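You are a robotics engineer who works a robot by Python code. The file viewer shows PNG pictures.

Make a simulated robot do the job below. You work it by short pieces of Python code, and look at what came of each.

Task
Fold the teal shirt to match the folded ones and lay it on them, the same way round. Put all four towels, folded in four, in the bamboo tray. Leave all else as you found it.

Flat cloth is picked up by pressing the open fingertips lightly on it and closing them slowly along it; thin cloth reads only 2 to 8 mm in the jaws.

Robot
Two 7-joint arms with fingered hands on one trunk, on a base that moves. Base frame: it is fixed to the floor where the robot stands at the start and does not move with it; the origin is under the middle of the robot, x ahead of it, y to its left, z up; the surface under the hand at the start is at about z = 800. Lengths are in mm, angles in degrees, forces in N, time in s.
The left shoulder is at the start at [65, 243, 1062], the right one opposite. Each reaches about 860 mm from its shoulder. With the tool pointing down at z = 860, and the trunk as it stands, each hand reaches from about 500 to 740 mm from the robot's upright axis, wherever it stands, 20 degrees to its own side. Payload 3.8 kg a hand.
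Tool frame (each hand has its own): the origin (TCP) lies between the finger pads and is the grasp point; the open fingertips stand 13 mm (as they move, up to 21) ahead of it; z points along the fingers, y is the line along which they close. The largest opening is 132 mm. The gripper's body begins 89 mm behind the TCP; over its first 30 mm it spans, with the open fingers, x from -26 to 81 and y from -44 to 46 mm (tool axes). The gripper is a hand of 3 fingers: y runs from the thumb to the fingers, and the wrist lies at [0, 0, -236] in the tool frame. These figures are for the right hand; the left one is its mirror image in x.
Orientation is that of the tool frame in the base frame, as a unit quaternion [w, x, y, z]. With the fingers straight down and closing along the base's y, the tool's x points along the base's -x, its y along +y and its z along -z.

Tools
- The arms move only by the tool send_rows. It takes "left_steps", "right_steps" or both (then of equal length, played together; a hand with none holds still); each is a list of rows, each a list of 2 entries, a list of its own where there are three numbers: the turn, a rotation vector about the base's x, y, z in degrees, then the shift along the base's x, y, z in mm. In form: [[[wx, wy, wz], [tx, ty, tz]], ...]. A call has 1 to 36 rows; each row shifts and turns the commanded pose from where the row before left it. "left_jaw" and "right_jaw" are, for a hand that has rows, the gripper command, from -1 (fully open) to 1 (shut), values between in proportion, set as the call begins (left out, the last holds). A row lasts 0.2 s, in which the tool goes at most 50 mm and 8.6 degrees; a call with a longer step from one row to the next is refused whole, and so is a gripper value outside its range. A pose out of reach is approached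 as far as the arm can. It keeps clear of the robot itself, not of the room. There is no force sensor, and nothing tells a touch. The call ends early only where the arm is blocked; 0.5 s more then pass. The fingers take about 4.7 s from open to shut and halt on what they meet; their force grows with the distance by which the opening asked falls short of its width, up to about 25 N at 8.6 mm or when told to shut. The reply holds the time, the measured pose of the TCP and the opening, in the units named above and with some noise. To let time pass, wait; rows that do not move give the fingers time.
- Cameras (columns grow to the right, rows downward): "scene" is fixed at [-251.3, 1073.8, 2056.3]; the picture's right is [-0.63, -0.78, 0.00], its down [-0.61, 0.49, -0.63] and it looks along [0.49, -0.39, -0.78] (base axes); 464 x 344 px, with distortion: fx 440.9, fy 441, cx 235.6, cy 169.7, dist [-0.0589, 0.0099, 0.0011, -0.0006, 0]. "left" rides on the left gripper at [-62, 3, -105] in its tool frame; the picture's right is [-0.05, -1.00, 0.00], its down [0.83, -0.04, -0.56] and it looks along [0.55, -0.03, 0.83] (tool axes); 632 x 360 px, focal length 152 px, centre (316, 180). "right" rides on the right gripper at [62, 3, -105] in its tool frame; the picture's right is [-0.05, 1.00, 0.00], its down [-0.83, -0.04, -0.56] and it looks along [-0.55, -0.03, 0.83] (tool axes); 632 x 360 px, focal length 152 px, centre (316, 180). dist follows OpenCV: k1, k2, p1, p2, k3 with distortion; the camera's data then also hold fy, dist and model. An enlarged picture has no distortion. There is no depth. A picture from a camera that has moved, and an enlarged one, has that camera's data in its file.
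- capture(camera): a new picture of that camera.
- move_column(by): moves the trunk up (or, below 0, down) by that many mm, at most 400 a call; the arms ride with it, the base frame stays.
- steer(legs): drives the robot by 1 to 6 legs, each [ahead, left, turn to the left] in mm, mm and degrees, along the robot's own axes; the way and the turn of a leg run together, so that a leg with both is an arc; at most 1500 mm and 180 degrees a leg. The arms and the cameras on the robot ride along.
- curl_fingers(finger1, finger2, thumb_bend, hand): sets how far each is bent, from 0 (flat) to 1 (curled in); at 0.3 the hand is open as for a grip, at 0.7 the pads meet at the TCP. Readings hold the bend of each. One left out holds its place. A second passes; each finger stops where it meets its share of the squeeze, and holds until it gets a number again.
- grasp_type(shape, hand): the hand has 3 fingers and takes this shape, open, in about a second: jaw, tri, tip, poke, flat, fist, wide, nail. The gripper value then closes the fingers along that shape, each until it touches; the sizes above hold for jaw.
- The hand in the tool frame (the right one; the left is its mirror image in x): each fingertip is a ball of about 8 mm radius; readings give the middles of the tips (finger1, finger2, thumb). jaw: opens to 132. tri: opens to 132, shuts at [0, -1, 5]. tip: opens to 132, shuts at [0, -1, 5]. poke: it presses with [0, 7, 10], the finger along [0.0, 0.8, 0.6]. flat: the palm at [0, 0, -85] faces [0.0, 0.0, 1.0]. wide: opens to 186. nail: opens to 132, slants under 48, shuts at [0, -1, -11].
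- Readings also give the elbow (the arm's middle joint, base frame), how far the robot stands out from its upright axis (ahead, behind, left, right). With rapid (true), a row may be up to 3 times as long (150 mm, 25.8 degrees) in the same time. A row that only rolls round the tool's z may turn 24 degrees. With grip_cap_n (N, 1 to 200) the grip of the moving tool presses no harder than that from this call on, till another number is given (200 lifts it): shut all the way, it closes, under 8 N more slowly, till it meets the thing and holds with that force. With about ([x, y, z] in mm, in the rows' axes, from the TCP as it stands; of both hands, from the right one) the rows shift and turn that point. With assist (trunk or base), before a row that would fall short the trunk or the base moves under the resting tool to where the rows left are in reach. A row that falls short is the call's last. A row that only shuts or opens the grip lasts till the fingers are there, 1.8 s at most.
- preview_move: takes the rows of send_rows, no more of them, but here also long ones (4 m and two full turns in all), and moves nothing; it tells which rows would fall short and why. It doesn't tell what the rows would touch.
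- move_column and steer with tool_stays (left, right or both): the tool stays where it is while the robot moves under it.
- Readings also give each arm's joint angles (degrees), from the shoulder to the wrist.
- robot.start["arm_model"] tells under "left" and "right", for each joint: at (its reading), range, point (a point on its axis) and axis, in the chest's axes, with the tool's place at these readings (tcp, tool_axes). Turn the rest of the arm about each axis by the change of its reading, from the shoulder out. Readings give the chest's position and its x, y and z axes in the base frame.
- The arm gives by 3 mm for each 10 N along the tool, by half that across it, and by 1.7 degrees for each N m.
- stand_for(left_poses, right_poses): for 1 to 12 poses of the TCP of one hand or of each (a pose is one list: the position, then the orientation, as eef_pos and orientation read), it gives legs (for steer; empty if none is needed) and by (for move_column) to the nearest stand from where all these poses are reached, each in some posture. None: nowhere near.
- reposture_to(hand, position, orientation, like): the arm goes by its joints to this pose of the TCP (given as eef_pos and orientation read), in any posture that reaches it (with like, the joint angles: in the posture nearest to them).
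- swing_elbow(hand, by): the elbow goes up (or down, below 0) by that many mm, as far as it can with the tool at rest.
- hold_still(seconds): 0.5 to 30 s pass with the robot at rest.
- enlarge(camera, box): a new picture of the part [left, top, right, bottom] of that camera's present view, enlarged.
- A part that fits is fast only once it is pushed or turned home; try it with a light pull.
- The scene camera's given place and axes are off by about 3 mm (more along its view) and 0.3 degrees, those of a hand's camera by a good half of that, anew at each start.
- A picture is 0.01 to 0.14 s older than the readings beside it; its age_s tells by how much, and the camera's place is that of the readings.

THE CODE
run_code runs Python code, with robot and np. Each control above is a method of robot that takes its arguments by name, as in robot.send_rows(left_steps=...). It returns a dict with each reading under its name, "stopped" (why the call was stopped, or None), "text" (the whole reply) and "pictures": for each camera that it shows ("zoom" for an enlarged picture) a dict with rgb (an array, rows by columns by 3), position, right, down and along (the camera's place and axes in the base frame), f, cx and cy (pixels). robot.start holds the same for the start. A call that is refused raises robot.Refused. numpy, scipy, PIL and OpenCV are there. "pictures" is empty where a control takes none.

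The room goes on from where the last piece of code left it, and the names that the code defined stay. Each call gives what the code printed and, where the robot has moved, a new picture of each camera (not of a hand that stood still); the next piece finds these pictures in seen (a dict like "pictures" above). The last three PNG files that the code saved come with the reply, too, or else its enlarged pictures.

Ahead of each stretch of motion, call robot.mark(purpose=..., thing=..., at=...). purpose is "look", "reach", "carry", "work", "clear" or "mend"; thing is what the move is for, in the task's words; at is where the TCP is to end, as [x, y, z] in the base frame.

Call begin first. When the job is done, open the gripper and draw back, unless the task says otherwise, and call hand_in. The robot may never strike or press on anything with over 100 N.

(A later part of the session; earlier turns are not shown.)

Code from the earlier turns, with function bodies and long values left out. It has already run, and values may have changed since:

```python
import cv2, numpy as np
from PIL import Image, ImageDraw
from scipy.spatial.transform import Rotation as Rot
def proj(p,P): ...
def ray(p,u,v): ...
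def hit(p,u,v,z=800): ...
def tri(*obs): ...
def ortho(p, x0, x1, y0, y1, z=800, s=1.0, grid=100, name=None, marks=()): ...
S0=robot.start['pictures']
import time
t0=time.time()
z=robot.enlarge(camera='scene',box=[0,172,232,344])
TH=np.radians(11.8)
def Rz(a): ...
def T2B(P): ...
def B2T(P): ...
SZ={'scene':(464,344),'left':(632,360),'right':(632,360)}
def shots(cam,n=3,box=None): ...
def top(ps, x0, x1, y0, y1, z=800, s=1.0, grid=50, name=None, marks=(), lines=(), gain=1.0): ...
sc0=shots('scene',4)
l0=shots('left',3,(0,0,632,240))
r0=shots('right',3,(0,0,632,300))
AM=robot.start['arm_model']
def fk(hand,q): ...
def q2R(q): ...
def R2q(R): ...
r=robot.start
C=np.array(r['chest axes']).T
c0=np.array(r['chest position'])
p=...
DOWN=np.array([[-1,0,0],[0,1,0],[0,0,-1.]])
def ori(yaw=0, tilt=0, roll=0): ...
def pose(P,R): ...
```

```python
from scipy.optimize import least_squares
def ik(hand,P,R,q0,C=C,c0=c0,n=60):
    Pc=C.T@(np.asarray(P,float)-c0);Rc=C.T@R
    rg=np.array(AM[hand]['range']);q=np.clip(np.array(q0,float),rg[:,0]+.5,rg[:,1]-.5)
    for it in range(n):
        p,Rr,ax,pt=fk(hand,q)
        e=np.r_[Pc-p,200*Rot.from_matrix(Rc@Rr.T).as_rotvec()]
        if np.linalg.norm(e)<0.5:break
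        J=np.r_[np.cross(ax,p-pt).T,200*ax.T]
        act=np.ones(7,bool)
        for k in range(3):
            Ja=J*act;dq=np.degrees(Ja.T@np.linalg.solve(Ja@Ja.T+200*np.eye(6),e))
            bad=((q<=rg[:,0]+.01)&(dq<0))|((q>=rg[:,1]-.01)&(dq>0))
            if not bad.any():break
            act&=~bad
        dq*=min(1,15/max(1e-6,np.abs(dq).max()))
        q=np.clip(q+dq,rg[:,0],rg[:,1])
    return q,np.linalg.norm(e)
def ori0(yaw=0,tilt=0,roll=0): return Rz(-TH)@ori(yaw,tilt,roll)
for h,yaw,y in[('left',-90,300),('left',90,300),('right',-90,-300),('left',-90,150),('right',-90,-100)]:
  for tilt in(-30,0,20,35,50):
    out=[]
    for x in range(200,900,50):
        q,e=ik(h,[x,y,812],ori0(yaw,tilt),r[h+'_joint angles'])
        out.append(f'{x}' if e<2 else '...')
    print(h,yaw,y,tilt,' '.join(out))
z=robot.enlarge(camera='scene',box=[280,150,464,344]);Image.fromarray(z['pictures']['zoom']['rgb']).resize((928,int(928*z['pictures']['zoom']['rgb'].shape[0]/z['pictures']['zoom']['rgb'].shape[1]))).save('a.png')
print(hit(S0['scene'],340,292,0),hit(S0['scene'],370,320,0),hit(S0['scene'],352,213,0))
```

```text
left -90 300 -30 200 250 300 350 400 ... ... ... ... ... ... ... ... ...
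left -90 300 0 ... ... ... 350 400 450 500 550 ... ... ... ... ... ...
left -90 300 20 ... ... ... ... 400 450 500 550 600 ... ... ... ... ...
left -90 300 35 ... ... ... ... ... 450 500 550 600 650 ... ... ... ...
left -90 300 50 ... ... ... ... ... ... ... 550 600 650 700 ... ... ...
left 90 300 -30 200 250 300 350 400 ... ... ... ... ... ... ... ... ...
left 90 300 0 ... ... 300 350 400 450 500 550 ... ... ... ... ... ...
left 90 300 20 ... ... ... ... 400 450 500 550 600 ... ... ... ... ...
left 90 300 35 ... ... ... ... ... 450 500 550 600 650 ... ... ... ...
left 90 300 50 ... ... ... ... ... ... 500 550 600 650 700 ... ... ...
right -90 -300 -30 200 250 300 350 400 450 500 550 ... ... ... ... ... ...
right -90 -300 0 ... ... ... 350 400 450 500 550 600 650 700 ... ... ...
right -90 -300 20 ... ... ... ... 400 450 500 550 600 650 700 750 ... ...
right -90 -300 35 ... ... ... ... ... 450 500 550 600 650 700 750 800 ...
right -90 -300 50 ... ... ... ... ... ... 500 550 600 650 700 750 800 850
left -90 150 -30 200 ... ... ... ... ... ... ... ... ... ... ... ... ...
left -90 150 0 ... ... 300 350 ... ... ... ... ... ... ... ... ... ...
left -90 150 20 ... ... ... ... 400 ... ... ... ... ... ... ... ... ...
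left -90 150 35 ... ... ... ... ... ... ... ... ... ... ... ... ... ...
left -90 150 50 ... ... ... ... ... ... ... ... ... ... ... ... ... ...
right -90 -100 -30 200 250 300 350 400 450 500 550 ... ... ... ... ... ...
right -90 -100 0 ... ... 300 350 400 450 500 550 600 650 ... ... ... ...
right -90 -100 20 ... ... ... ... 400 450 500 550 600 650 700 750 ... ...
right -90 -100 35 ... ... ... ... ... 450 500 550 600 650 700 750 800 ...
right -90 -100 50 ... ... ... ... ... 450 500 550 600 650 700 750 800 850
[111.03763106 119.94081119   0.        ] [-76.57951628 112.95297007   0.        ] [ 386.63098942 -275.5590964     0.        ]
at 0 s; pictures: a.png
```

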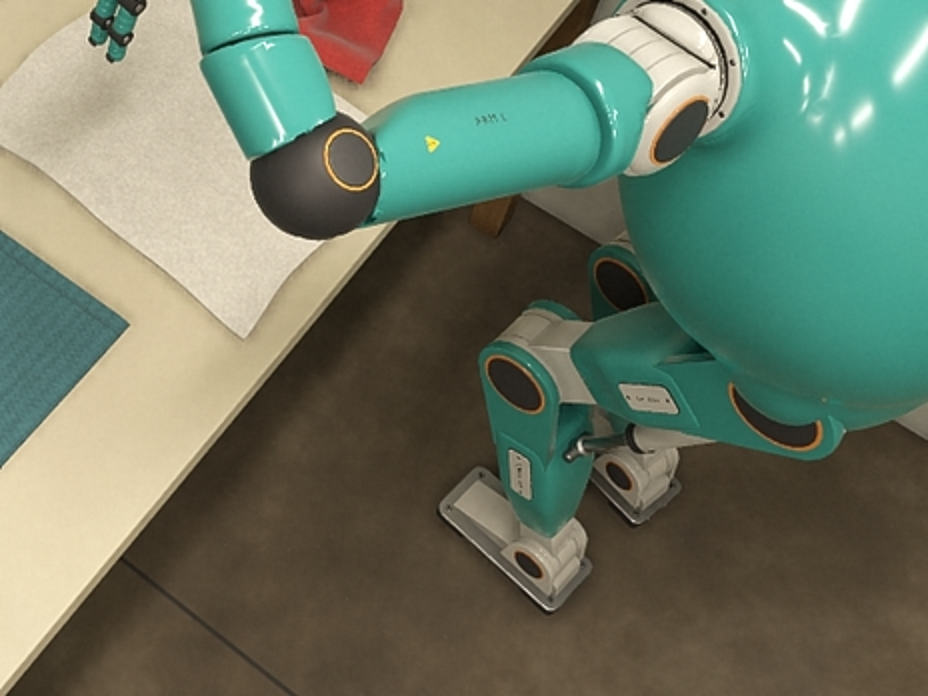

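```python
ST={'r':robot.start}
def upd(res):
    if 'left_eef_pos' in res: ST['r']=res
    return res
def base():
    x,y,h=ST['r']['robot x, y, heading'];t=B2T([x,y,0]);return np.array([t[0],t[1],h-np.degrees(TH)])
def tcp(h): return B2T(ST['r'][h+'_eef_pos'])
def Rt(h): return q2R(ST['r'][h+'_orientation'])
def show(res=None):
    r=ST['r'];print('t',r['time'],'base',base().round(1),'stopped',r['stopped'],'chest',B2T(r['chest position']).round(0),'pitch',round(np.degrees(np.arcsin(-r['chest axes'][0][2])),1))
    for h in('left','right'):
        R=Rz(-TH)@Rt(h)
        print(h,tcp(h).round(1),'z',R[:,2].round(2),'y',R[:,1].round(2),'w',r[h+'_grip_width'],'q',r[h+'_joint angles'],'elb',B2T(r[h+'_elbow']).round(0))
def leg_to(X,Y,H=0):
    b=base();phi=np.radians(H-b[2]);D=Rz(-np.radians(b[2]))@np.array([X-b[0],Y-b[1],0])
    k=1 if abs(phi)<1e-4 else (phi/2)/np.sin(phi/2)
    w=Rz(-phi/2)@D*k
    return [float(w[0]),float(w[1]),float(np.degrees(phi))]
def mark(purpose,thing,P): robot.mark(purpose=purpose,thing=thing,at=[float(v) for v in T2B(P)])
mark('reach','teal shirt',[400,1160,900])
L=leg_to(0,860,0);print(L)
res=upd(robot.steer(legs=[L]));show();print(res['text'])
```

```text
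[-90.52035280255642, 860.3836349021939, 11.8]
t 8.0 base [-4.000e-01  8.685e+02  1.000e-01] stopped None chest [  39.  870. 1073.] pitch 26.9
left [ 379.4 1328.1 1049.3] z [ 0.    0.01 -1.  ] y [-0.    1.    0.01] w 131.8 q [17.2, 104.9, 39.9, 100.4, -70.4, 115.3, -64.3] elb [ 129. 1418. 1149.]
right [437.2 895.1 995. ] z [ 0.    0.01 -1.  ] y [-0.    1.    0.01] w 131.8 q [115.1, 31.4, -48.3, 95.8, 93.8, -115.5, 0.4] elb [ 410.  626. 1099.]
time: 8.0
left_eef_pos: [99.8, 1377.6, 1049.3]
left_orientation: [0.002, -0.104, 0.995, 0.003]
left_grip_width: 131.8
left_shape: jaw
left_bend: [0.3, 0.3, 0.3]
left_fingertips: [[-11.1, 74.1, 4.7], [11.9, 74.3, 5.7], [-0.1, -75.3, 4.2]]
left_joint angles: [17.2, 104.9, 39.9, 100.4, -70.4, 115.3, -64.3]
left_elbow: [-164.1, 1414.0, 1148.9]
right_eef_pos: [244.9, 965.6, 995.0]
right_orientation: [0.002, -0.104, 0.995, 0.005]
right_grip_width: 131.8
right_shape: jaw
right_bend: [0.3, 0.3, 0.3]
right_fingertips: [[11.9, 74.0, 5.2], [-12.0, 74.7, 5.2], [-0.1, -75.0, 4.4]]
right_joint angles: [115.1, 31.4, -48.3, 95.8, 93.8, -115.5, 0.4]
right_elbow: [273.1, 697.0, 1099.0]
trunk travel left (down, up): [-374.0, 108.0]
robot x, y, heading: [-178.0, 850.1, 11.9]
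stands out: [490.0, 280.0, 610.0, 320.0]
chest position: [-139.4, 859.2, 1073.4]
chest axes: [[0.8726, 0.184, -0.4524], [-0.2062, 0.9785, 0.0003], [0.4427, 0.0931, 0.8918]]
at 8 s; pictures: scene, right, left
```

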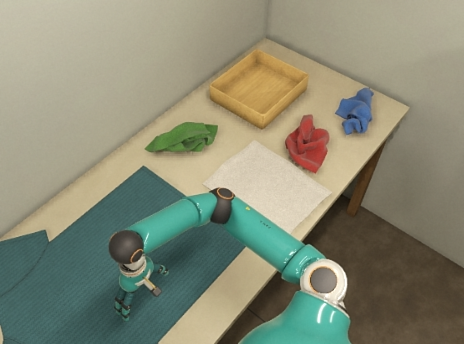

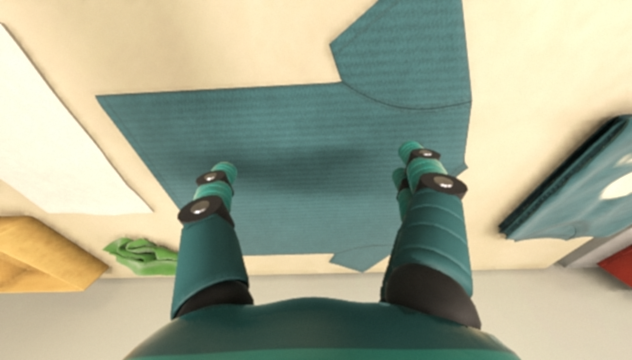

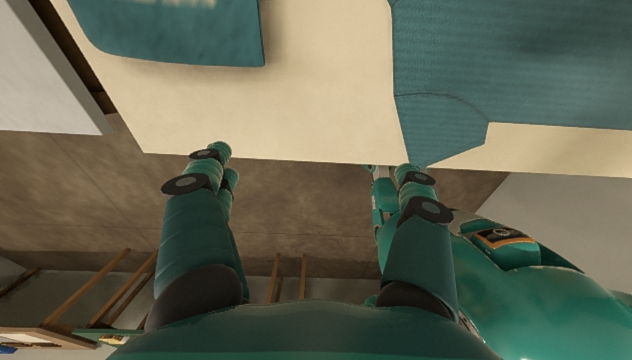

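```python
sc1=shots('scene',4,(130,30,420,260))
r1=shots('right',4,(60,0,632,290)); l1=shots('left',4,(0,0,632,180))
z=robot.enlarge(camera='right',box=[480,100,632,260])['pictures']['zoom'];zr=z
Image.fromarray(z['rgb']).rotate(180).resize((z['rgb'].shape[1]*2,z['rgb'].shape[0]*2),Image.LANCZOS).save('a.png')
_=top(r1,200,1100,400,2000,z=803,name='b.png')
_=top(l1,200,700,800,2000,z=803,s=1.4,name='c.png')
```

```text
at 8 s; pictures: a.png, b.png, c.png
```

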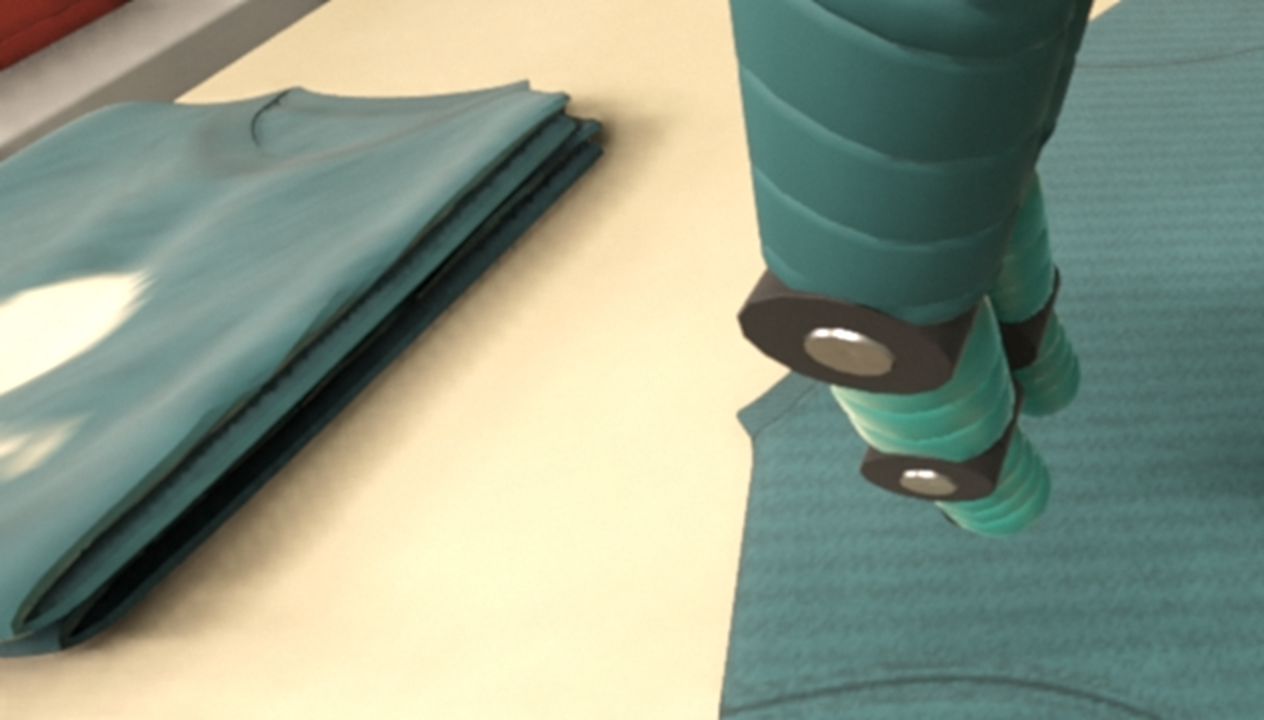

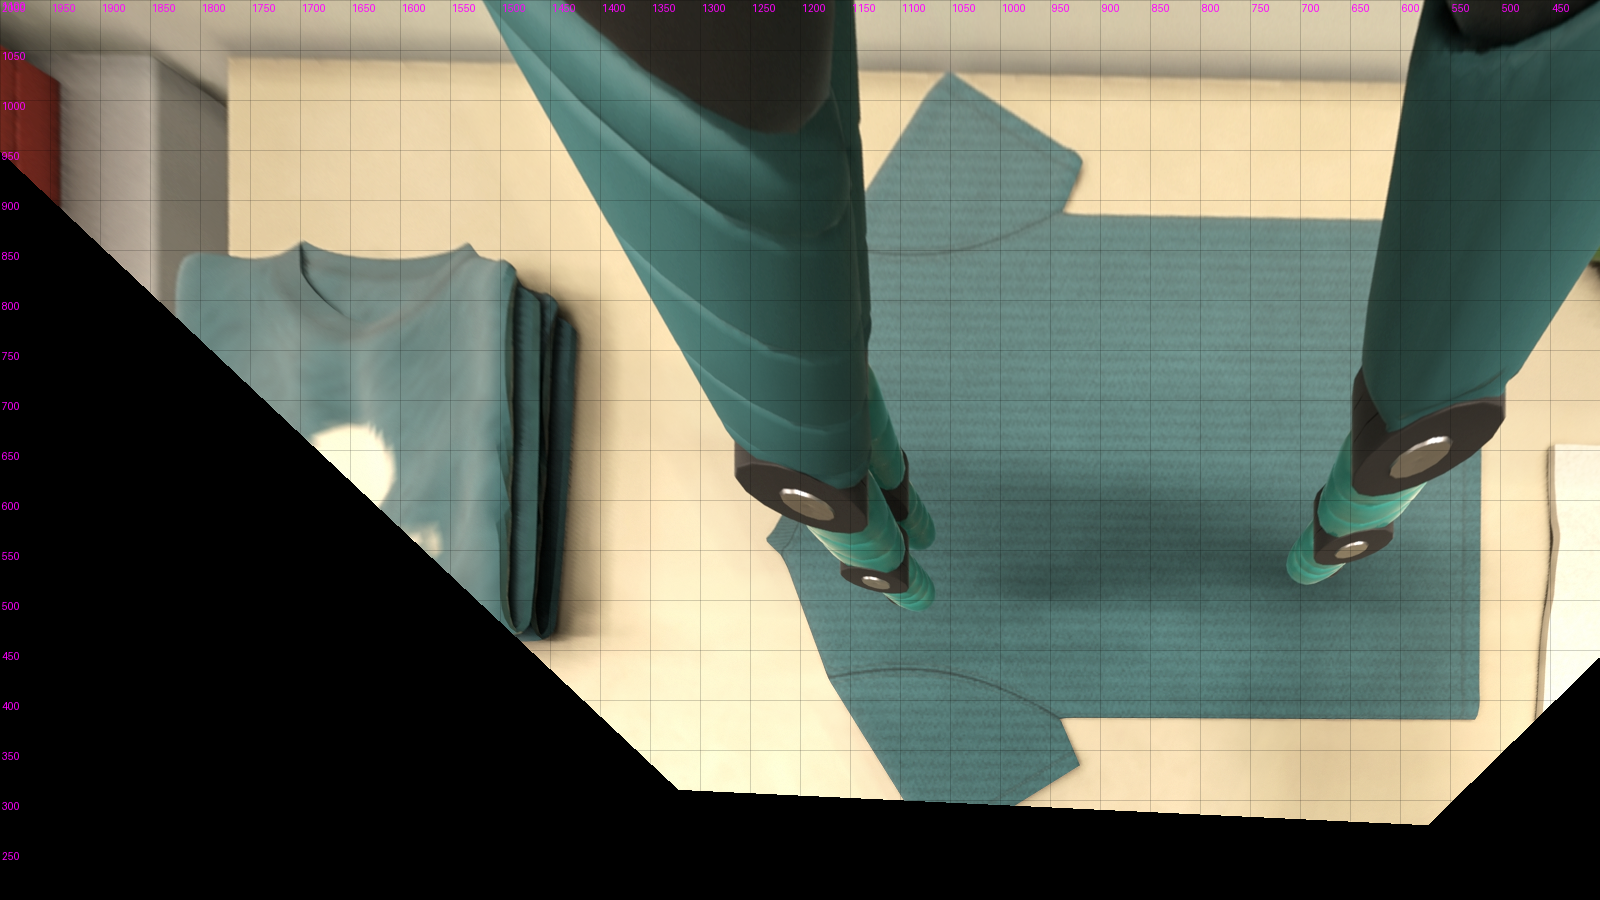

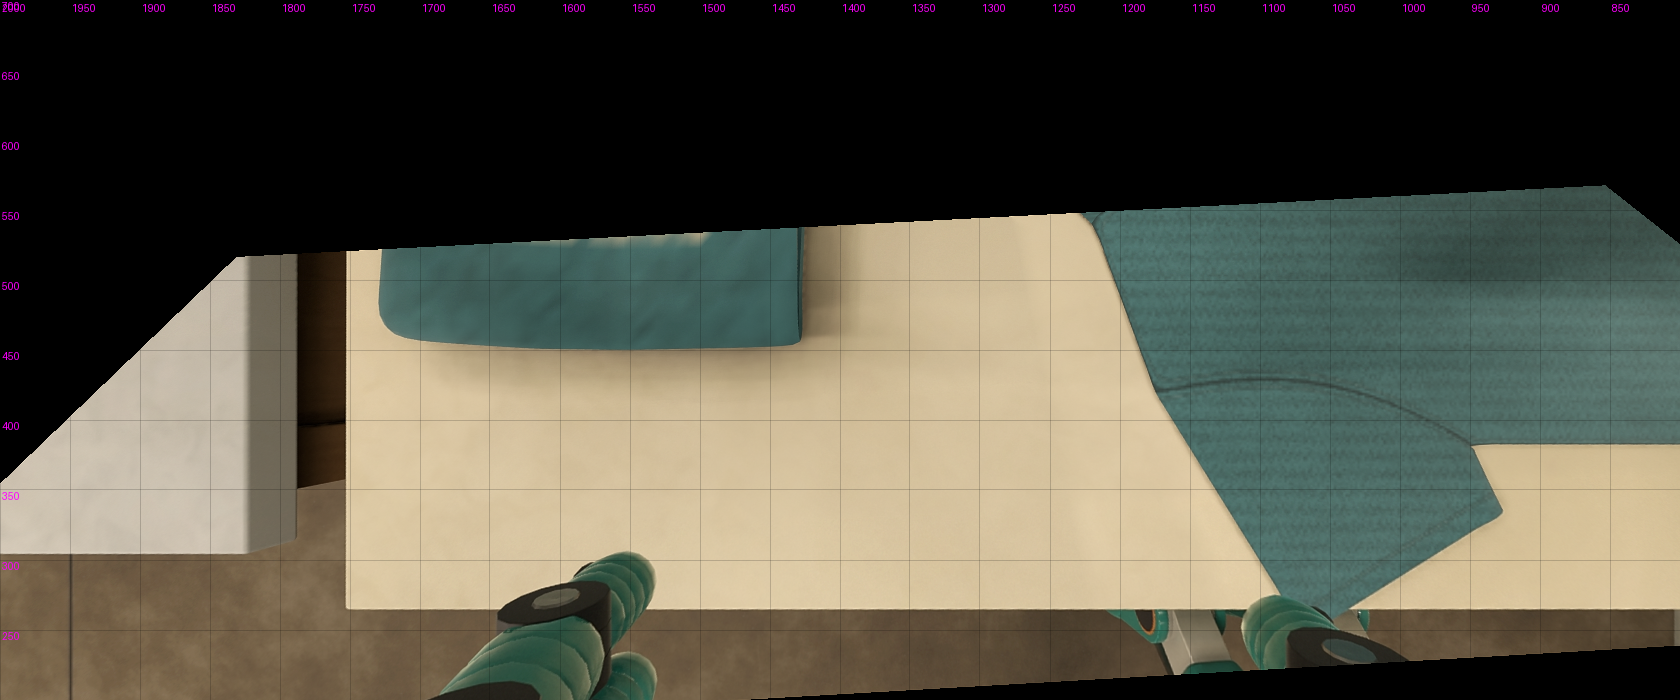

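```python
from scipy.spatial.transform import Slerp
from scipy.interpolate import PchipInterpolator
CMD={}
def sync(*hs):
    for h in hs or ('left','right'): CMD[h]=(tcp(h).copy(),Rt(h).copy())
sync()
def ang(Ra,Rb): return np.degrees(np.linalg.norm(Rot.from_matrix(Rb@Ra.T).as_rotvec()))
def dense(h,wps,start=None):
    wps=[start or CMD[h]]+[(np.array(p,float),R) for p,R in wps]
    return wps
def plan(paths,v=40,w=7.5,n=None,ease=True,start=None):
    # paths: {hand:[(P,R),...]} with equal numbers of waypoints; returns per-hand list of poses
    W={h:dense(h,p,start[h] if start else None) for h,p in paths.items()}
    K=len(next(iter(W.values())))
    seg=[max(max(np.linalg.norm(W[h][i+1][0]-W[h][i][0])/v,ang(W[h][i][1],W[h][i+1][1])/w,1e-3) for h in W) for i in range(K-1)]
    s=np.r_[0,np.cumsum(seg)]
    N=n or max(1,int(np.ceil(s[-1]))+(2 if ease and s[-1]>1 else 0))
    while True:
        wt=np.ones(N)
        if ease and N>=4: wt[0]=wt[-1]=0.35;wt[1]=wt[-2]=0.75
        u=np.minimum(np.cumsum(wt)/wt.sum()*s[-1],s[-1])
        out={}
        for h in W:
            P=np.array([a for a,b in W[h]])
            Pi=PchipInterpolator(s,P)(u) if K>2 else P[0]+np.outer(u/s[-1],P[1]-P[0])
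            Ri=Slerp(s,Rot.from_matrix([b for a,b in W[h]]))(u).as_matrix()
            out[h]=list(zip(Pi,Ri))
        ok=all(np.linalg.norm(r[1])<49.5 and np.linalg.norm(r[0])<8.5 for h in W for r in torows(W[h][0],out[h]))
        if ok: return out
        N+=1
def torows(st,poses):
    rows=[];p,R=st
    for P,Q in poses:
        rows.append([[float(x) for x in np.degrees(Rot.from_matrix(Q@R.T).as_rotvec())],[float(x) for x in T2B(P-p)]]);p,R=P,Q
    return rows
LOG=[]
def play(out,jl=None,jr=None,**kw):
    N=len(next(iter(out.values())))
    for i in range(0,N,36):
        a={h+'_steps':torows(CMD[h],out[h][i:i+36]) for h in out}
        if jl is not None and i==0:a['left_jaw']=float(jl)
        if jr is not None and i==0:a['right_jaw']=float(jr)
        res=upd(robot.send_rows(**a,**kw));LOG.append(res)
        for h in out: CMD[h]=out[h][i:i+36][-1]
        err={h:(tcp(h)-CMD[h][0]).round(1).tolist()+[round(ang(Rt(h),CMD[h][1]),1)] for h in out}
        print('rows',len(a[h+'_steps']),'err',err,'w',res['left_grip_width'],res['right_grip_width'],'stopped',res['stopped'])
        if res['stopped']:
            print(res['text'][:400]);sync(*out.keys());raise RuntimeError('stopped')
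    return res
def go(left=None,right=None,jl=None,jr=None,v=40,w=7.5,n=None,ease=True,**kw):
    paths={h:p for h,p in(('left',left),('right',right)) if p}
    return play(plan(paths,v,w,n,ease),jl,jr,**kw)
def prev(left=None,right=None):
    a={}
    for h,p in(('left',left),('right',right)):
        if p:a[h+'_steps']=torows(CMD[h],[(np.array(x,float),R) for x,R in p])
    print(robot.preview_move(**a)['text'])
def jaw(wd): return 1-2*wd/132
def tips(h):
    return tcp(h)+np.array(ST['r'][h+'_fingertips'])@(Rz(-TH)@Rt(h)).T
prev(left=[([300,1060,900],ori(90,0)),([300,1060,816],ori(90,0)),([496,1060,980],ori(90,0)),([690,1060,830],ori(90,0))],
     right=[([410,545,900],ori(-90,0)),([410,545,816],ori(-90,0)),([496,545,880],ori(-90,0)),([585,545,830],ori(-90,-25))])
prev(left=[([300,1060,900],ori(-90,0)),([300,1060,816],ori(-90,0)),([496,1060,980],ori(-90,0)),([690,1060,830],ori(-90,0))],
     right=[([410,545,900],ori(90,0)),([410,545,816],ori(90,0)),([496,545,880],ori(90,0)),([585,545,830],ori(90,-25))])
_=top(r1,430,830,1380,1760,z=840,s=2,name='a.png')
_=top(l1,400,600,1380,1760,z=840,s=2,name='b.png')
_=top(sc1,200,1100,-450,600,z=803,s=1.3,name='c.png')
```

```text
left hand would fall short: row 3, 4 (row 3: joint 2 at its end (1 is at the shoulder); short by 6.0 mm and 0.0 degrees; another posture of the arm reaches the last pose; with assist the robot looks for a place from which the rows are in reach)
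left fingertips at the last pose, as now bent (base frame): [[384.0, 1176.0, 825.0], [389.0, 1152.0, 825.0], [532.0, 1194.0, 826.0]]
right fingertips at the last pose, as now bent (base frame): [[522.0, 678.0, 794.0], [527.0, 655.0, 794.0], [393.0, 639.0, 858.0]]
left hand would fall short: row 3, 4 (row 3: joint 2 at its end (1 is at the shoulder); short by 8.0 mm and 0.0 degrees; another posture of the arm reaches the last pose; with assist the robot looks for a place from which the rows are in reach)
left fingertips at the last pose, as now bent (base frame): [[534.0, 1182.0, 825.0], [529.0, 1206.0, 825.0], [385.0, 1164.0, 826.0]]
right fingertips at the last pose, as now bent (base frame): [[396.0, 627.0, 857.0], [391.0, 651.0, 857.0], [526.0, 667.0, 795.0]]
at 8 s; pictures: scene, a.png, b.png, c.png
```

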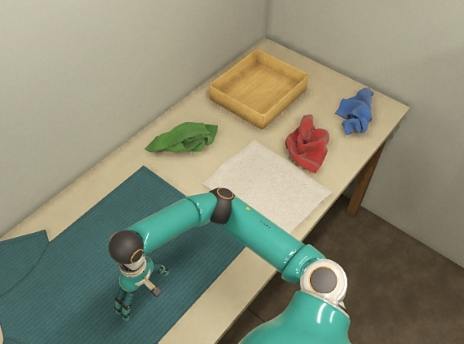

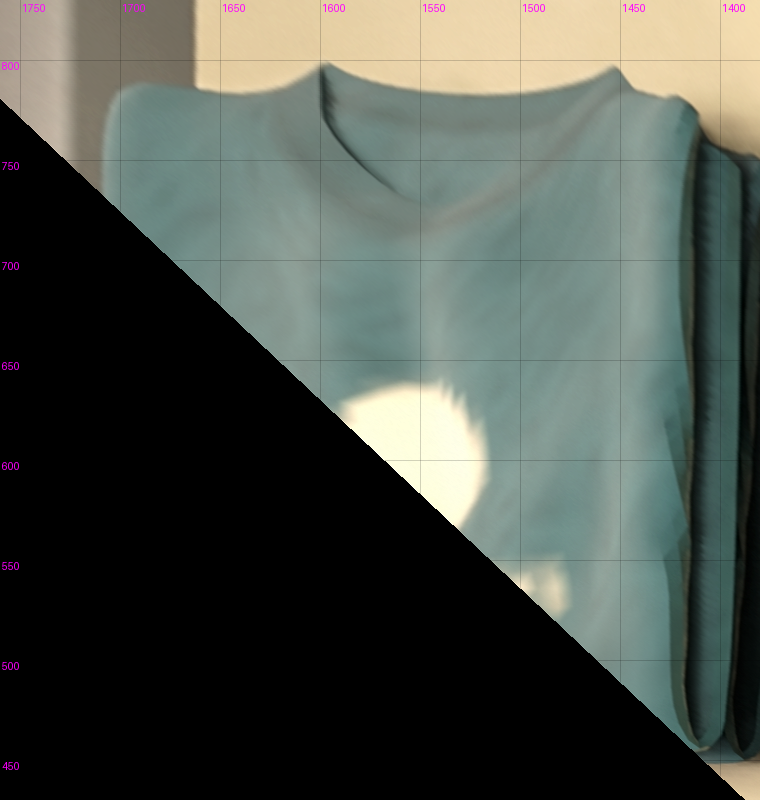

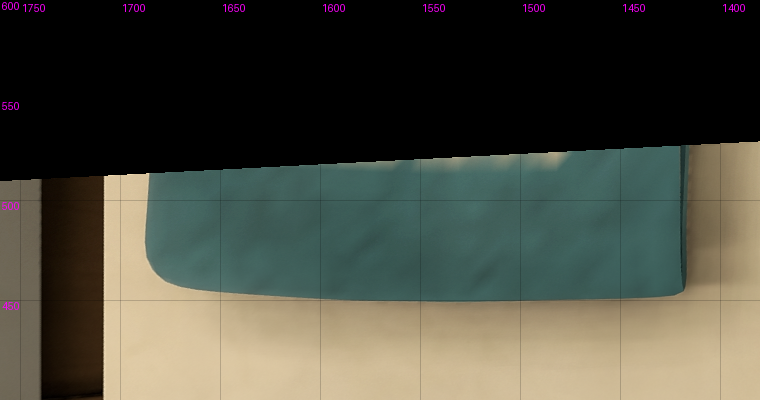

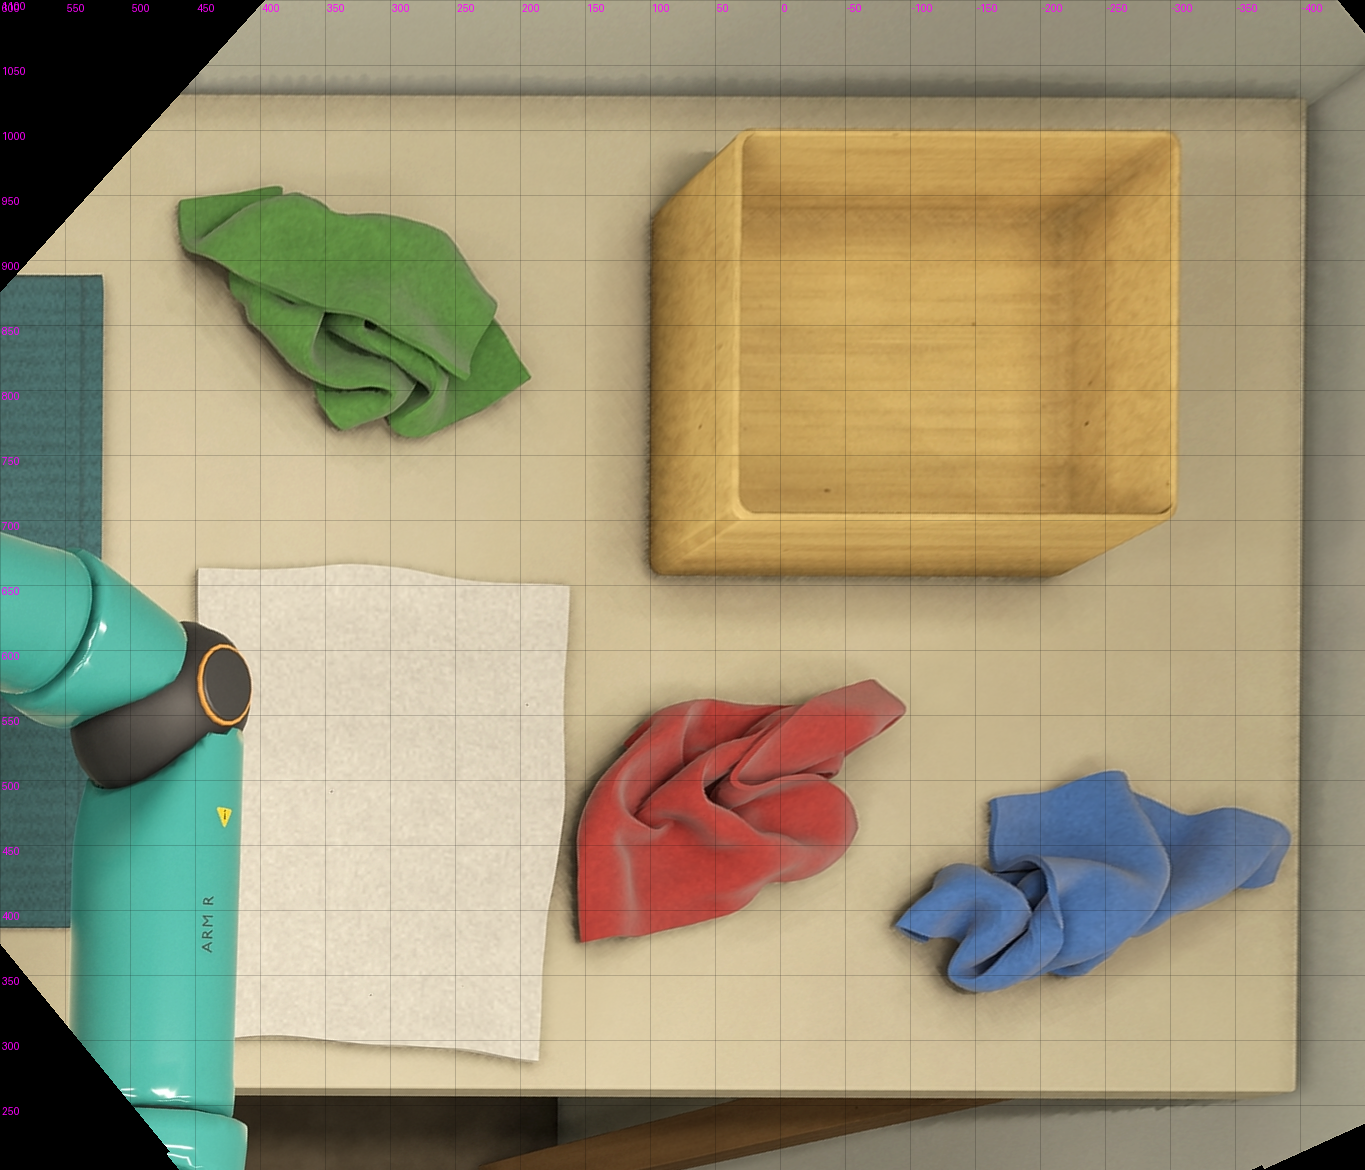

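```python
def chest():
    r=ST['r'];return np.array(r['chest axes']).T,np.array(r['chest position'])
def IK(h,P,R,q0=None):
    Cc,cc=chest();return ik(h,T2B(P),R,ST['r'][h+'_joint angles'] if q0 is None else q0,Cc,cc,120)
def FK(h,q):
    Cc,cc=chest();p,R,ax,pt=fk(h,q);return B2T(Cc@p+cc),Cc@R,B2T(pt@Cc.T+cc)
show()
for seed in([90,50,-45,110,-90,100,50],[60,60,-20,110,-80,100,50],[110,40,-50,110,-90,100,50]):
    q,e=IK('left',[330,1090,950],ori(90,0),seed);print(q.round(0),round(e,1),FK('left',q)[2][3].round(0))
    qq=q
    for P,R in[([300,1060,816],ori(90,0)),([496,1060,980],ori(90,0)),([690,1060,830],ori(90,0))]:
        qq,e=IK('left',P,R,qq);print('    ',qq.round(0),round(e,1),FK('left',qq)[2][3].round(0))
    q0=np.array(ST['r']['left_joint angles'])
    print('   path',[FK('left',q0+(q-q0)*t)[0].round(0).tolist() for t in(.25,.5,.75)])
```

```text
t 8.0 base [-4.000e-01  8.685e+02  1.000e-01] stopped None chest [  39.  870. 1073.] pitch 26.9
left [ 379.4 1328.1 1049.3] z [ 0.    0.01 -1.  ] y [-0.    1.    0.01] w 131.8 q [17.2, 104.9, 39.9, 100.4, -70.4, 115.3, -64.3] elb [ 129. 1418. 1149.]
right [437.2 895.1 995. ] z [ 0.    0.01 -1.  ] y [-0.    1.    0.01] w 131.8 q [115.1, 31.4, -48.3, 95.8, 93.8, -115.5, 0.4] elb [ 410.  626. 1099.]
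[ 88.  79. -29. 139. -68. 108.  85.] 0.1 [ 276. 1367. 1086.]
     [ 63.  58. -30. 144. -96. 115.  88.] 13.6 [ 276. 1328.  932.]
     [102.  62. -42. 102. -85. 115.  64.] 0.1 [ 352. 1289. 1088.]
     [ 106.   35.  -55.   37. -107.   95.   23.] 0.1 [ 405. 1149. 1050.]
   path [[378.0, 1283.0, 1010.0], [375.0, 1218.0, 980.0], [360.0, 1147.0, 962.0]]
[ 82.  72. -20. 139. -69. 115.  88.] 0.1 [ 291. 1354. 1051.]
     [ 63.  58. -30. 144. -96. 115.  88.] 13.6 [ 276. 1328.  932.]
     [102.  62. -42. 102. -85. 115.  64.] 0.1 [ 352. 1289. 1088.]
     [ 106.   35.  -55.   37. -107.   95.   23.] 0.1 [ 405. 1149. 1050.]
   path [[372.0, 1287.0, 1007.0], [368.0, 1223.0, 975.0], [356.0, 1151.0, 958.0]]
[ 92.  82. -34. 139. -68. 104.  83.] 0.0 [ 267. 1371. 1106.]
     [ 63.  58. -30. 144. -96. 115.  88.] 13.6 [ 276. 1328.  932.]
     [102.  62. -42. 102. -85. 115.  64.] 0.1 [ 352. 1289. 1088.]
     [ 106.   35.  -55.   37. -107.   95.   23.] 0.1 [ 405. 1149. 1050.]
   path [[381.0, 1281.0, 1012.0], [379.0, 1215.0, 982.0], [363.0, 1145.0, 963.0]]
at 8 s; pictures: none, as the robot has not moved
```

```python
for P in([300,1060,818],[315,1070,818],[325,1075,818],[335,1080,818]):
    for seed in([88,79,-29,139,-68,108,85],[100,95,-40,139,-68,100,85]):
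        q,e=IK('left',P,ori(90,0),seed);print(P,q.round(0),round(e,1),FK('left',q)[2][3].round(0))
qq=ST['r']['right_joint angles']
for P,R in[([420,700,950],ori(-45,0)),([415,548,900],ori(-90,0)),([415,548,818],ori(-90,0)),([496,548,880],ori(-90,-10)),([580,548,830],ori(-90,-25))]:
    qq,e=IK('right',P,R,qq);print('    ',qq.round(0),round(e,1),FK('right',qq)[2][3].round(0))
```

```text
[300, 1060, 818] [ 63.  58. -30. 144. -96. 115.  88.] 13.7 [ 277. 1328.  934.]
[300, 1060, 818] [ 63.  58. -30. 144. -96. 115.  88.] 13.7 [ 277. 1328.  934.]
[315, 1070, 818] [ 61.  60. -27. 144. -98. 115.  85.] 4.9 [ 266. 1337.  933.]
[315, 1070, 818] [ 61.  60. -27. 144. -98. 115.  85.] 4.9 [ 266. 1337.  933.]
[325, 1075, 818] [ 69.  71. -38. 144. -96. 102.  84.] 0.4 [ 267. 1362.  996.]
[325, 1075, 818] [ 69.  71. -38. 144. -96. 101.  84.] 0.5 [ 268. 1363.  998.]
[335, 1080, 818] [ 71.  73. -40. 142. -95.  99.  82.] 0.0 [ 266. 1368. 1012.]
[335, 1080, 818] [ 83.  80. -55. 143. -94.  89.  83.] 0.1 [ 269. 1372. 1062.]
     [  96.   64.  -39.  121.  100. -113.   35.] 0.1 [ 343.  437. 1067.]
     [ 71.  92. -31. 122.  99. -97.  52.] 0.3 [ 209.  335. 1097.]
     [ 63.  89. -36. 123.  89. -88.  52.] 0.2 [ 207.  333. 1066.]
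     [  83.   73.  -40.   95.   93. -110.   41.] 0.1 [ 293.  387. 1049.]
     [ 100.   50.  -60.   41.   86. -115.   14.] 0.2 [ 383.  509. 1046.]
at 8 s; pictures: none, as the robot has not moved
```

```python
mark('reach','teal shirt',[326,1073,880])
P=[340,1090,960];R=ori(90,0)
q,e=IK('left',P,R,[88,79,-32,139,-70,105,85])
res=upd(robot.reposture_to(hand='left',position=[float(v) for v in T2B(P)],orientation=R2q(R),like=[float(v) for v in q]));show()
l2=shots('left',3,(100,0,632,240))
sync();CMD['left']=(np.array(P,float),R)
go(left=[([326,1073,870],ori(90,0))],right=[([419,552,870],ori(-90,0))],jl=jaw(46),jr=jaw(46),v=35,w=6.5,n=16)
show();print(ST['r']['left_fingertips'],ST['r']['right_fingertips'],ST['r']['left_bend'])
l3=shots('left',3,(0,0,632,240));r3=shots('right',3,(0,0,632,240))
_=top(l3,230,530,850,1250,z=803,s=2.5,name='a.png',marks=tips('left'))
_=top(r3,300,600,350,750,z=803,s=2.5,name='b.png',marks=tips('right'))
_=top(l2,230,630,850,1250,z=803,s=2.5,name='c.png')
```

```text
t 11.6 base [-4.000e-01  8.685e+02  1.000e-01] stopped None chest [  39.  870. 1073.] pitch 26.9
left [ 339.9 1090.   960.4] z [ 0. -0. -1.] y [-1.  0. -0.] w 131.8 q [93.1, 81.4, -34.2, 136.8, -67.3, 105.3, 81.7] elb [ 273. 1368. 1106.]
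right [437.  895.7 995.2] z [ 0.    0.01 -1.  ] y [-0.    1.    0.01] w 131.8 q [115.2, 31.3, -48.3, 95.8, 93.8, -115.5, 0.5] elb [ 410.  626. 1099.]
rows 16 err {'left': [0.5, 0.0, 0.4, np.float64(0.4)], 'right': [-0.3, 0.4, -0.2, np.float64(0.2)]} w 46.2 46.2 stopped None
t 15.3 base [-5.000e-01  8.686e+02  1.000e-01] stopped None chest [  39.  870. 1074.] pitch 26.8
left [ 326.5 1073.   870.4] z [ 0.   -0.01 -1.  ] y [-1.  0. -0.] w 46.2 q [79.2, 74.8, -37.3, 143.8, -83.8, 101.3, 86.3] elb [ 280. 1363. 1043.]
right [418.7 552.4 869.8] z [-0.  0. -1.] y [ 1. -0. -0.] w 46.2 q [90.7, 96.4, -60.4, 123.5, 98.8, -84.6, 51.0] elb [ 210.  340. 1130.]
[[-12.3, 31.5, 4.8], [11.5, 30.8, 5.3], [0.3, -31.7, 3.2]] [[11.8, 29.5, 4.9], [-12.1, 30.0, 5.0], [0.3, -31.2, 4.1]] [0.56, 0.56, 0.56]
at 15 s; pictures: scene, right, left, a.png, b.png, c.png
```

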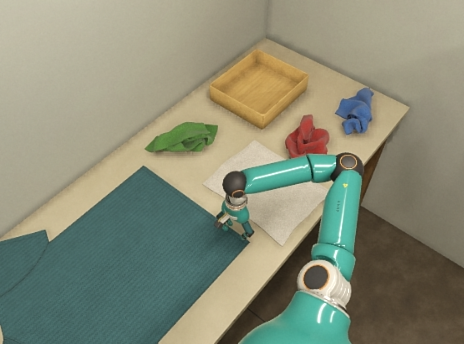

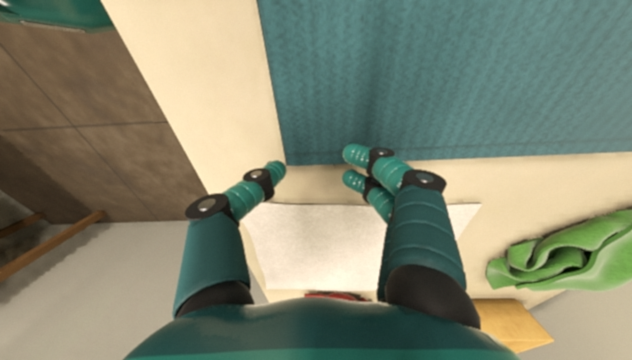

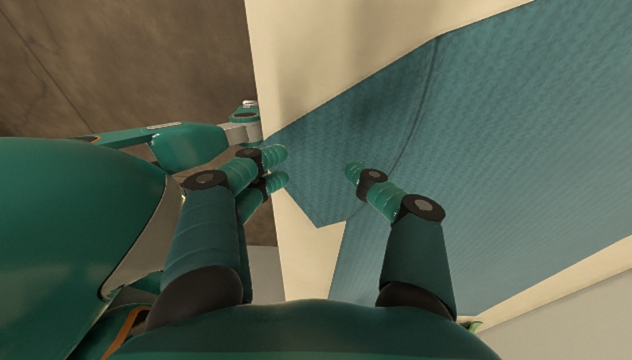

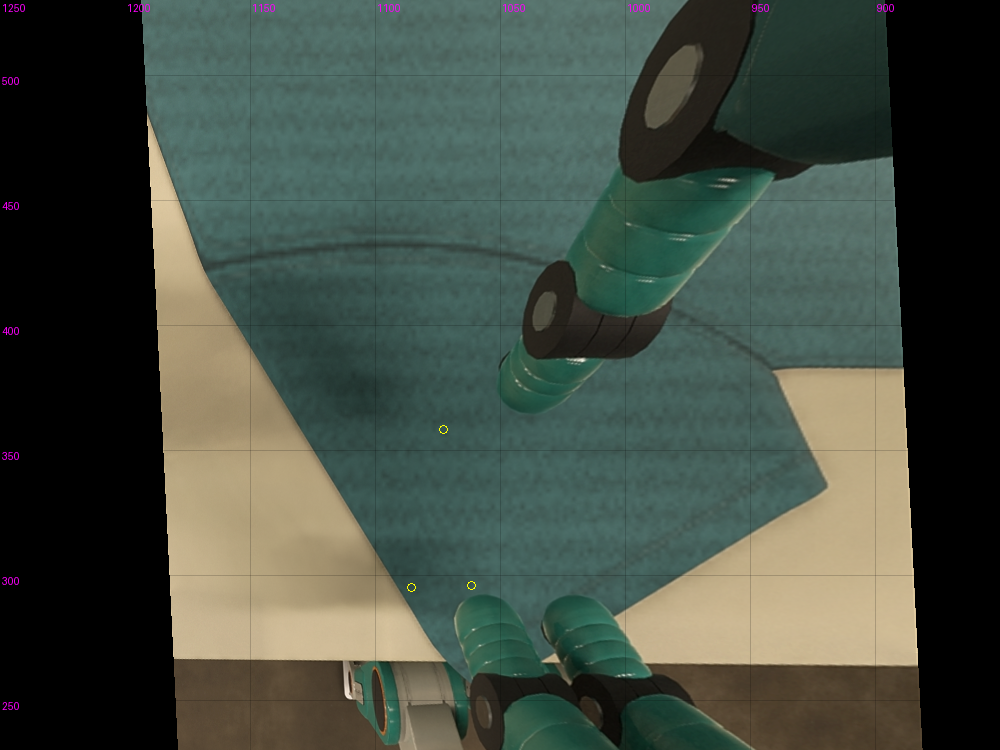

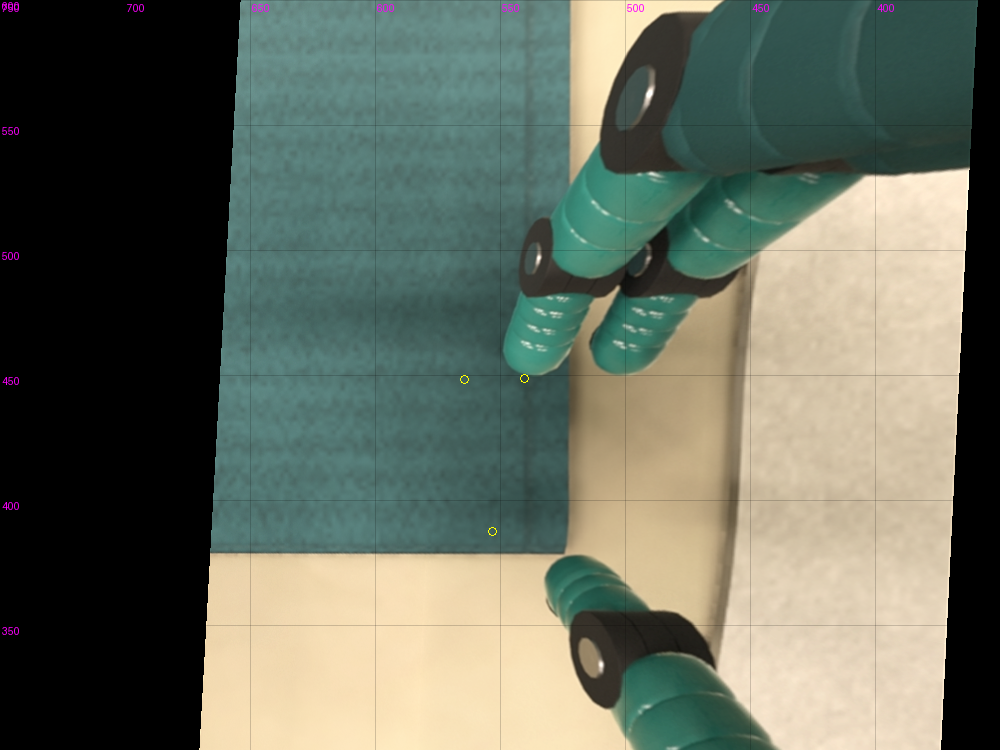

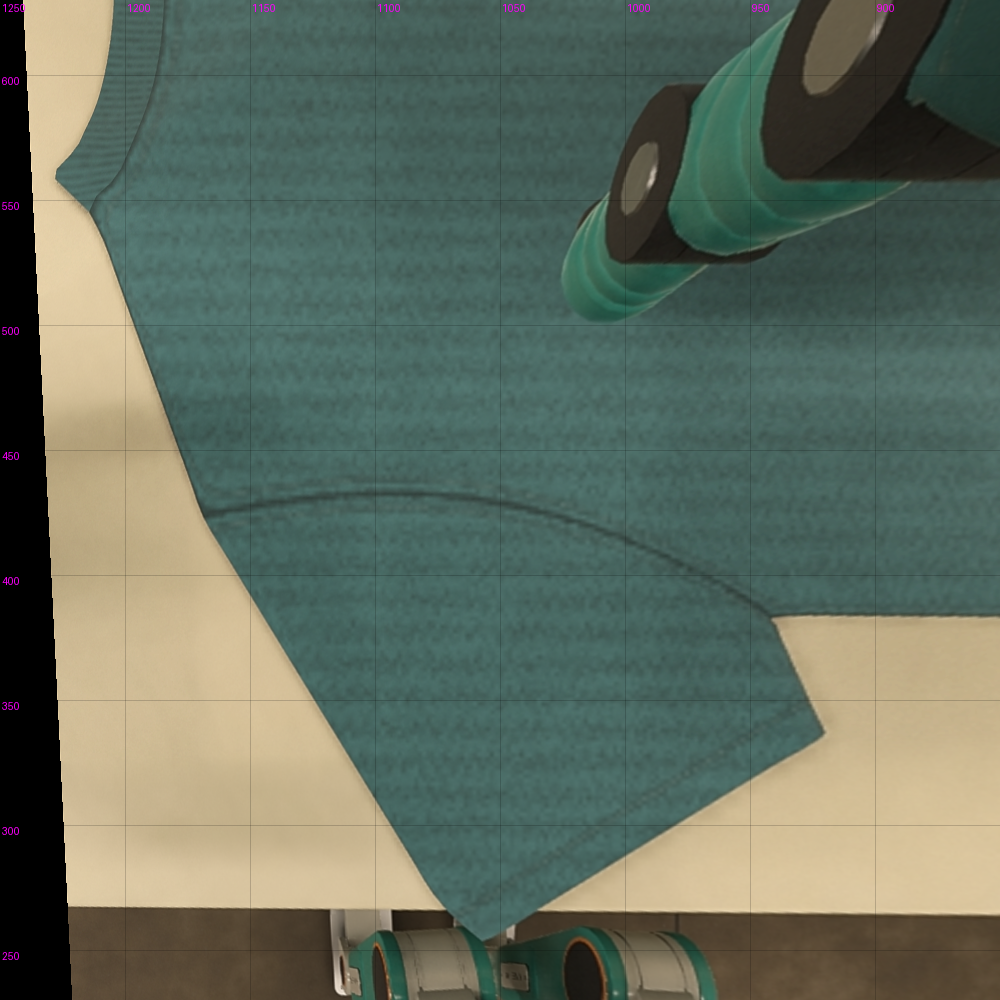

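```python
mark('reach','teal shirt',[331,1066,814])
go(left=[([331,1066,826],ori(90,0)),([331,1066,814],ori(90,0))],right=[([418,548,826],ori(-90,0)),([418,548,814],ori(-90,0))],n=7)
def fing():
    for h in('left','right'): print(h,ST['r'][h+'_fingertips'],ST['r'][h+'_bend'],'tipz',tips(h)[:,2].round(1))
show();fing()
def zoom(cam,box,name,k=1.5,rot=0):
    p=robot.enlarge(camera=cam,box=[int(b) for b in box])['pictures']['zoom'];im=Image.fromarray(p['rgb'])
    im.resize((int(im.width*k),int(im.height*k)),Image.LANCZOS).rotate(rot).save(name);return p
GB=[216,110,416,224]
_=zoom('left',GB,'a.png');_=zoom('right',GB,'b.png')
```

```text
rows 7 err {'left': [-0.8, -0.3, 1.2, np.float64(0.4)], 'right': [1.1, 0.4, 4.8, np.float64(0.7)]} w 46.2 46.2 stopped None
t 17.1 base [-4.000e-01  8.685e+02  1.000e-01] stopped None chest [  38.  870. 1074.] pitch 26.8
left [ 330.2 1065.7  815.2] z [-0.   -0.01 -1.  ] y [-1.  0.  0.] w 46.2 q [73.1, 71.0, -43.5, 142.8, -96.1, 98.7, 85.2] elb [ 277. 1358. 1008.]
right [419.1 548.4 818.8] z [ 0.01  0.   -1.  ] y [ 1.   -0.    0.01] w 46.2 q [84.6, 94.9, -63.0, 123.8, 91.9, -77.9, 51.4] elb [ 212.  339. 1114.]
left [[-11.9, 30.1, 4.9], [12.3, 29.7, 5.2], [0.3, -31.7, 3.2]] [0.57, 0.57, 0.56] tipz [810.3 810.1 812. ]
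right [[11.8, 29.5, 4.9], [-11.9, 29.7, 4.3], [0.3, -31.2, 4.1]] [0.57, 0.57, 0.56] tipz [814.3 814.8 814.3]
at 17 s; pictures: scene, right, left, a.png, b.png
```

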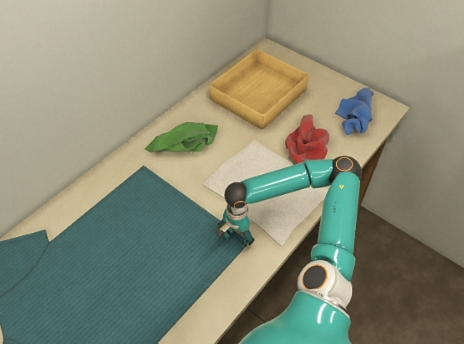

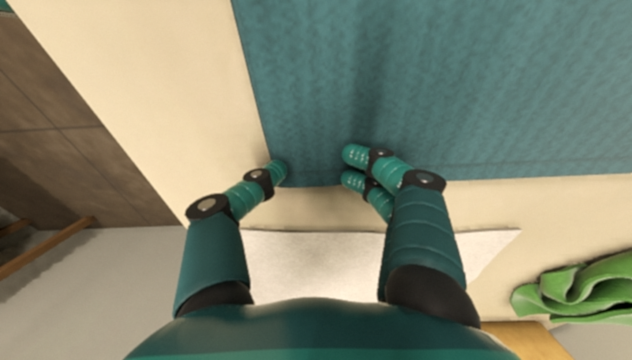

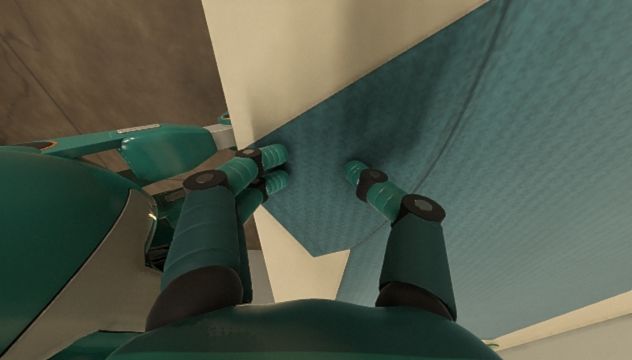

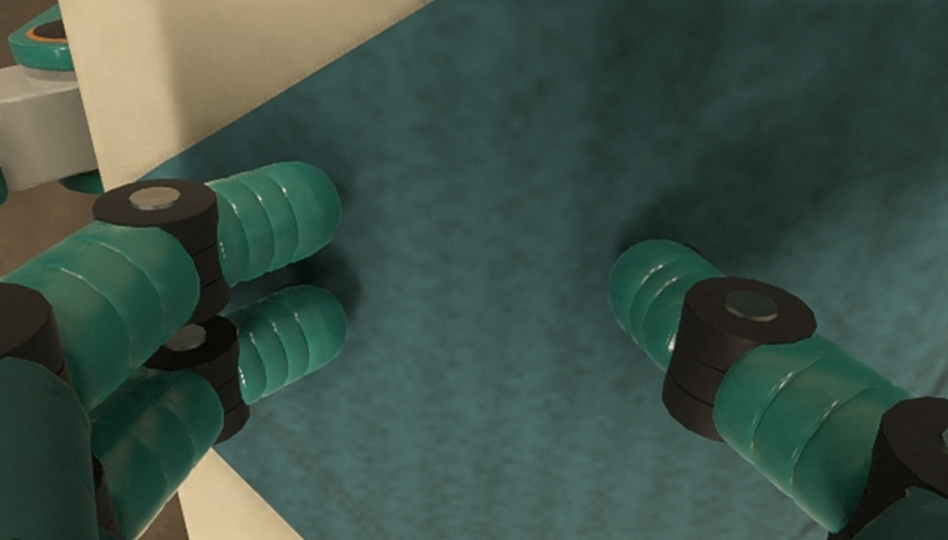

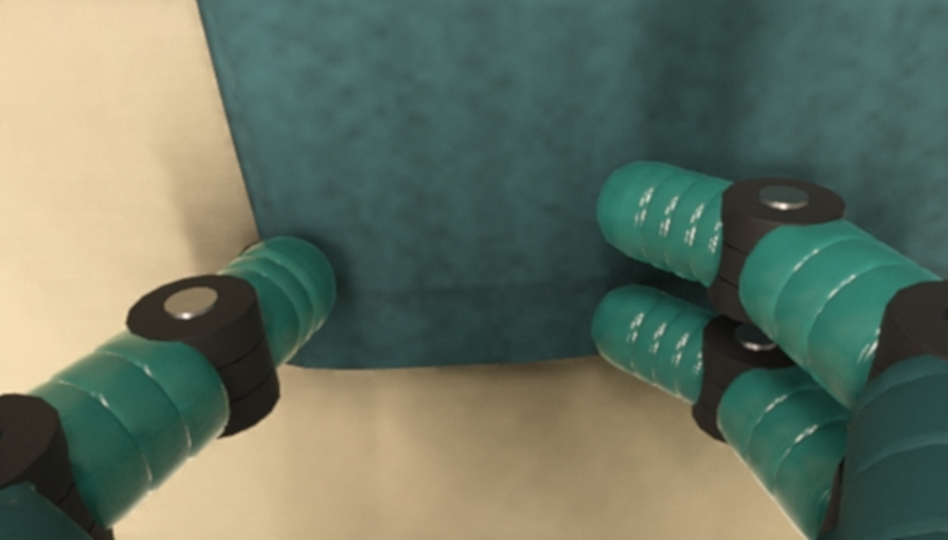

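```python
mark('reach','teal shirt',[346,1066,812])
go(left=[([332,1066,812.5],ori(90,-1.5)),([346,1066,812.5],ori(90,-1.5))],right=[([419,548,816.5],ori(-90,0)),([433,548,816.5],ori(-90,0))],jl=1,jr=1,n=10,ease=False)
show();fing()
_=zoom('left',GB,'a.png');_=zoom('right',GB,'b.png')
```

```text
rows 10 err {'left': [-0.6, -0.2, 3.1, np.float64(0.3)], 'right': [0.7, 0.6, 3.3, np.float64(0.3)]} w 0.0 0.0 stopped None
t 19.6 base [-4.000e-01  8.685e+02  1.000e-01] stopped None chest [  38.  870. 1074.] pitch 26.8
left [ 345.4 1065.8  815.6] z [-0.02 -0.   -1.  ] y [-1.    0.    0.02] w 0.0 q [74.2, 69.9, -43.8, 138.7, -95.0, 99.6, 82.4] elb [ 283. 1353. 1007.]
right [433.7 548.6 819.8] z [ 0.  0. -1.] y [ 1. -0.  0.] w 0.0 q [85.3, 92.7, -62.7, 120.3, 92.5, -79.6, 49.9] elb [ 223.  343. 1108.]
left [[-11.4, 9.5, 6.7], [11.8, 9.7, 6.1], [0.1, -8.4, 5.0]] [0.69, 0.69, 0.7] tipz [809.1 809.7 810.4]
right [[12.0, 6.3, 6.0], [-11.2, 8.2, 4.6], [0.0, -11.3, 4.8]] [0.7, 0.7, 0.7] tipz [813.9 815.2 815. ]
at 20 s; pictures: scene, right, left, a.png, b.png
```

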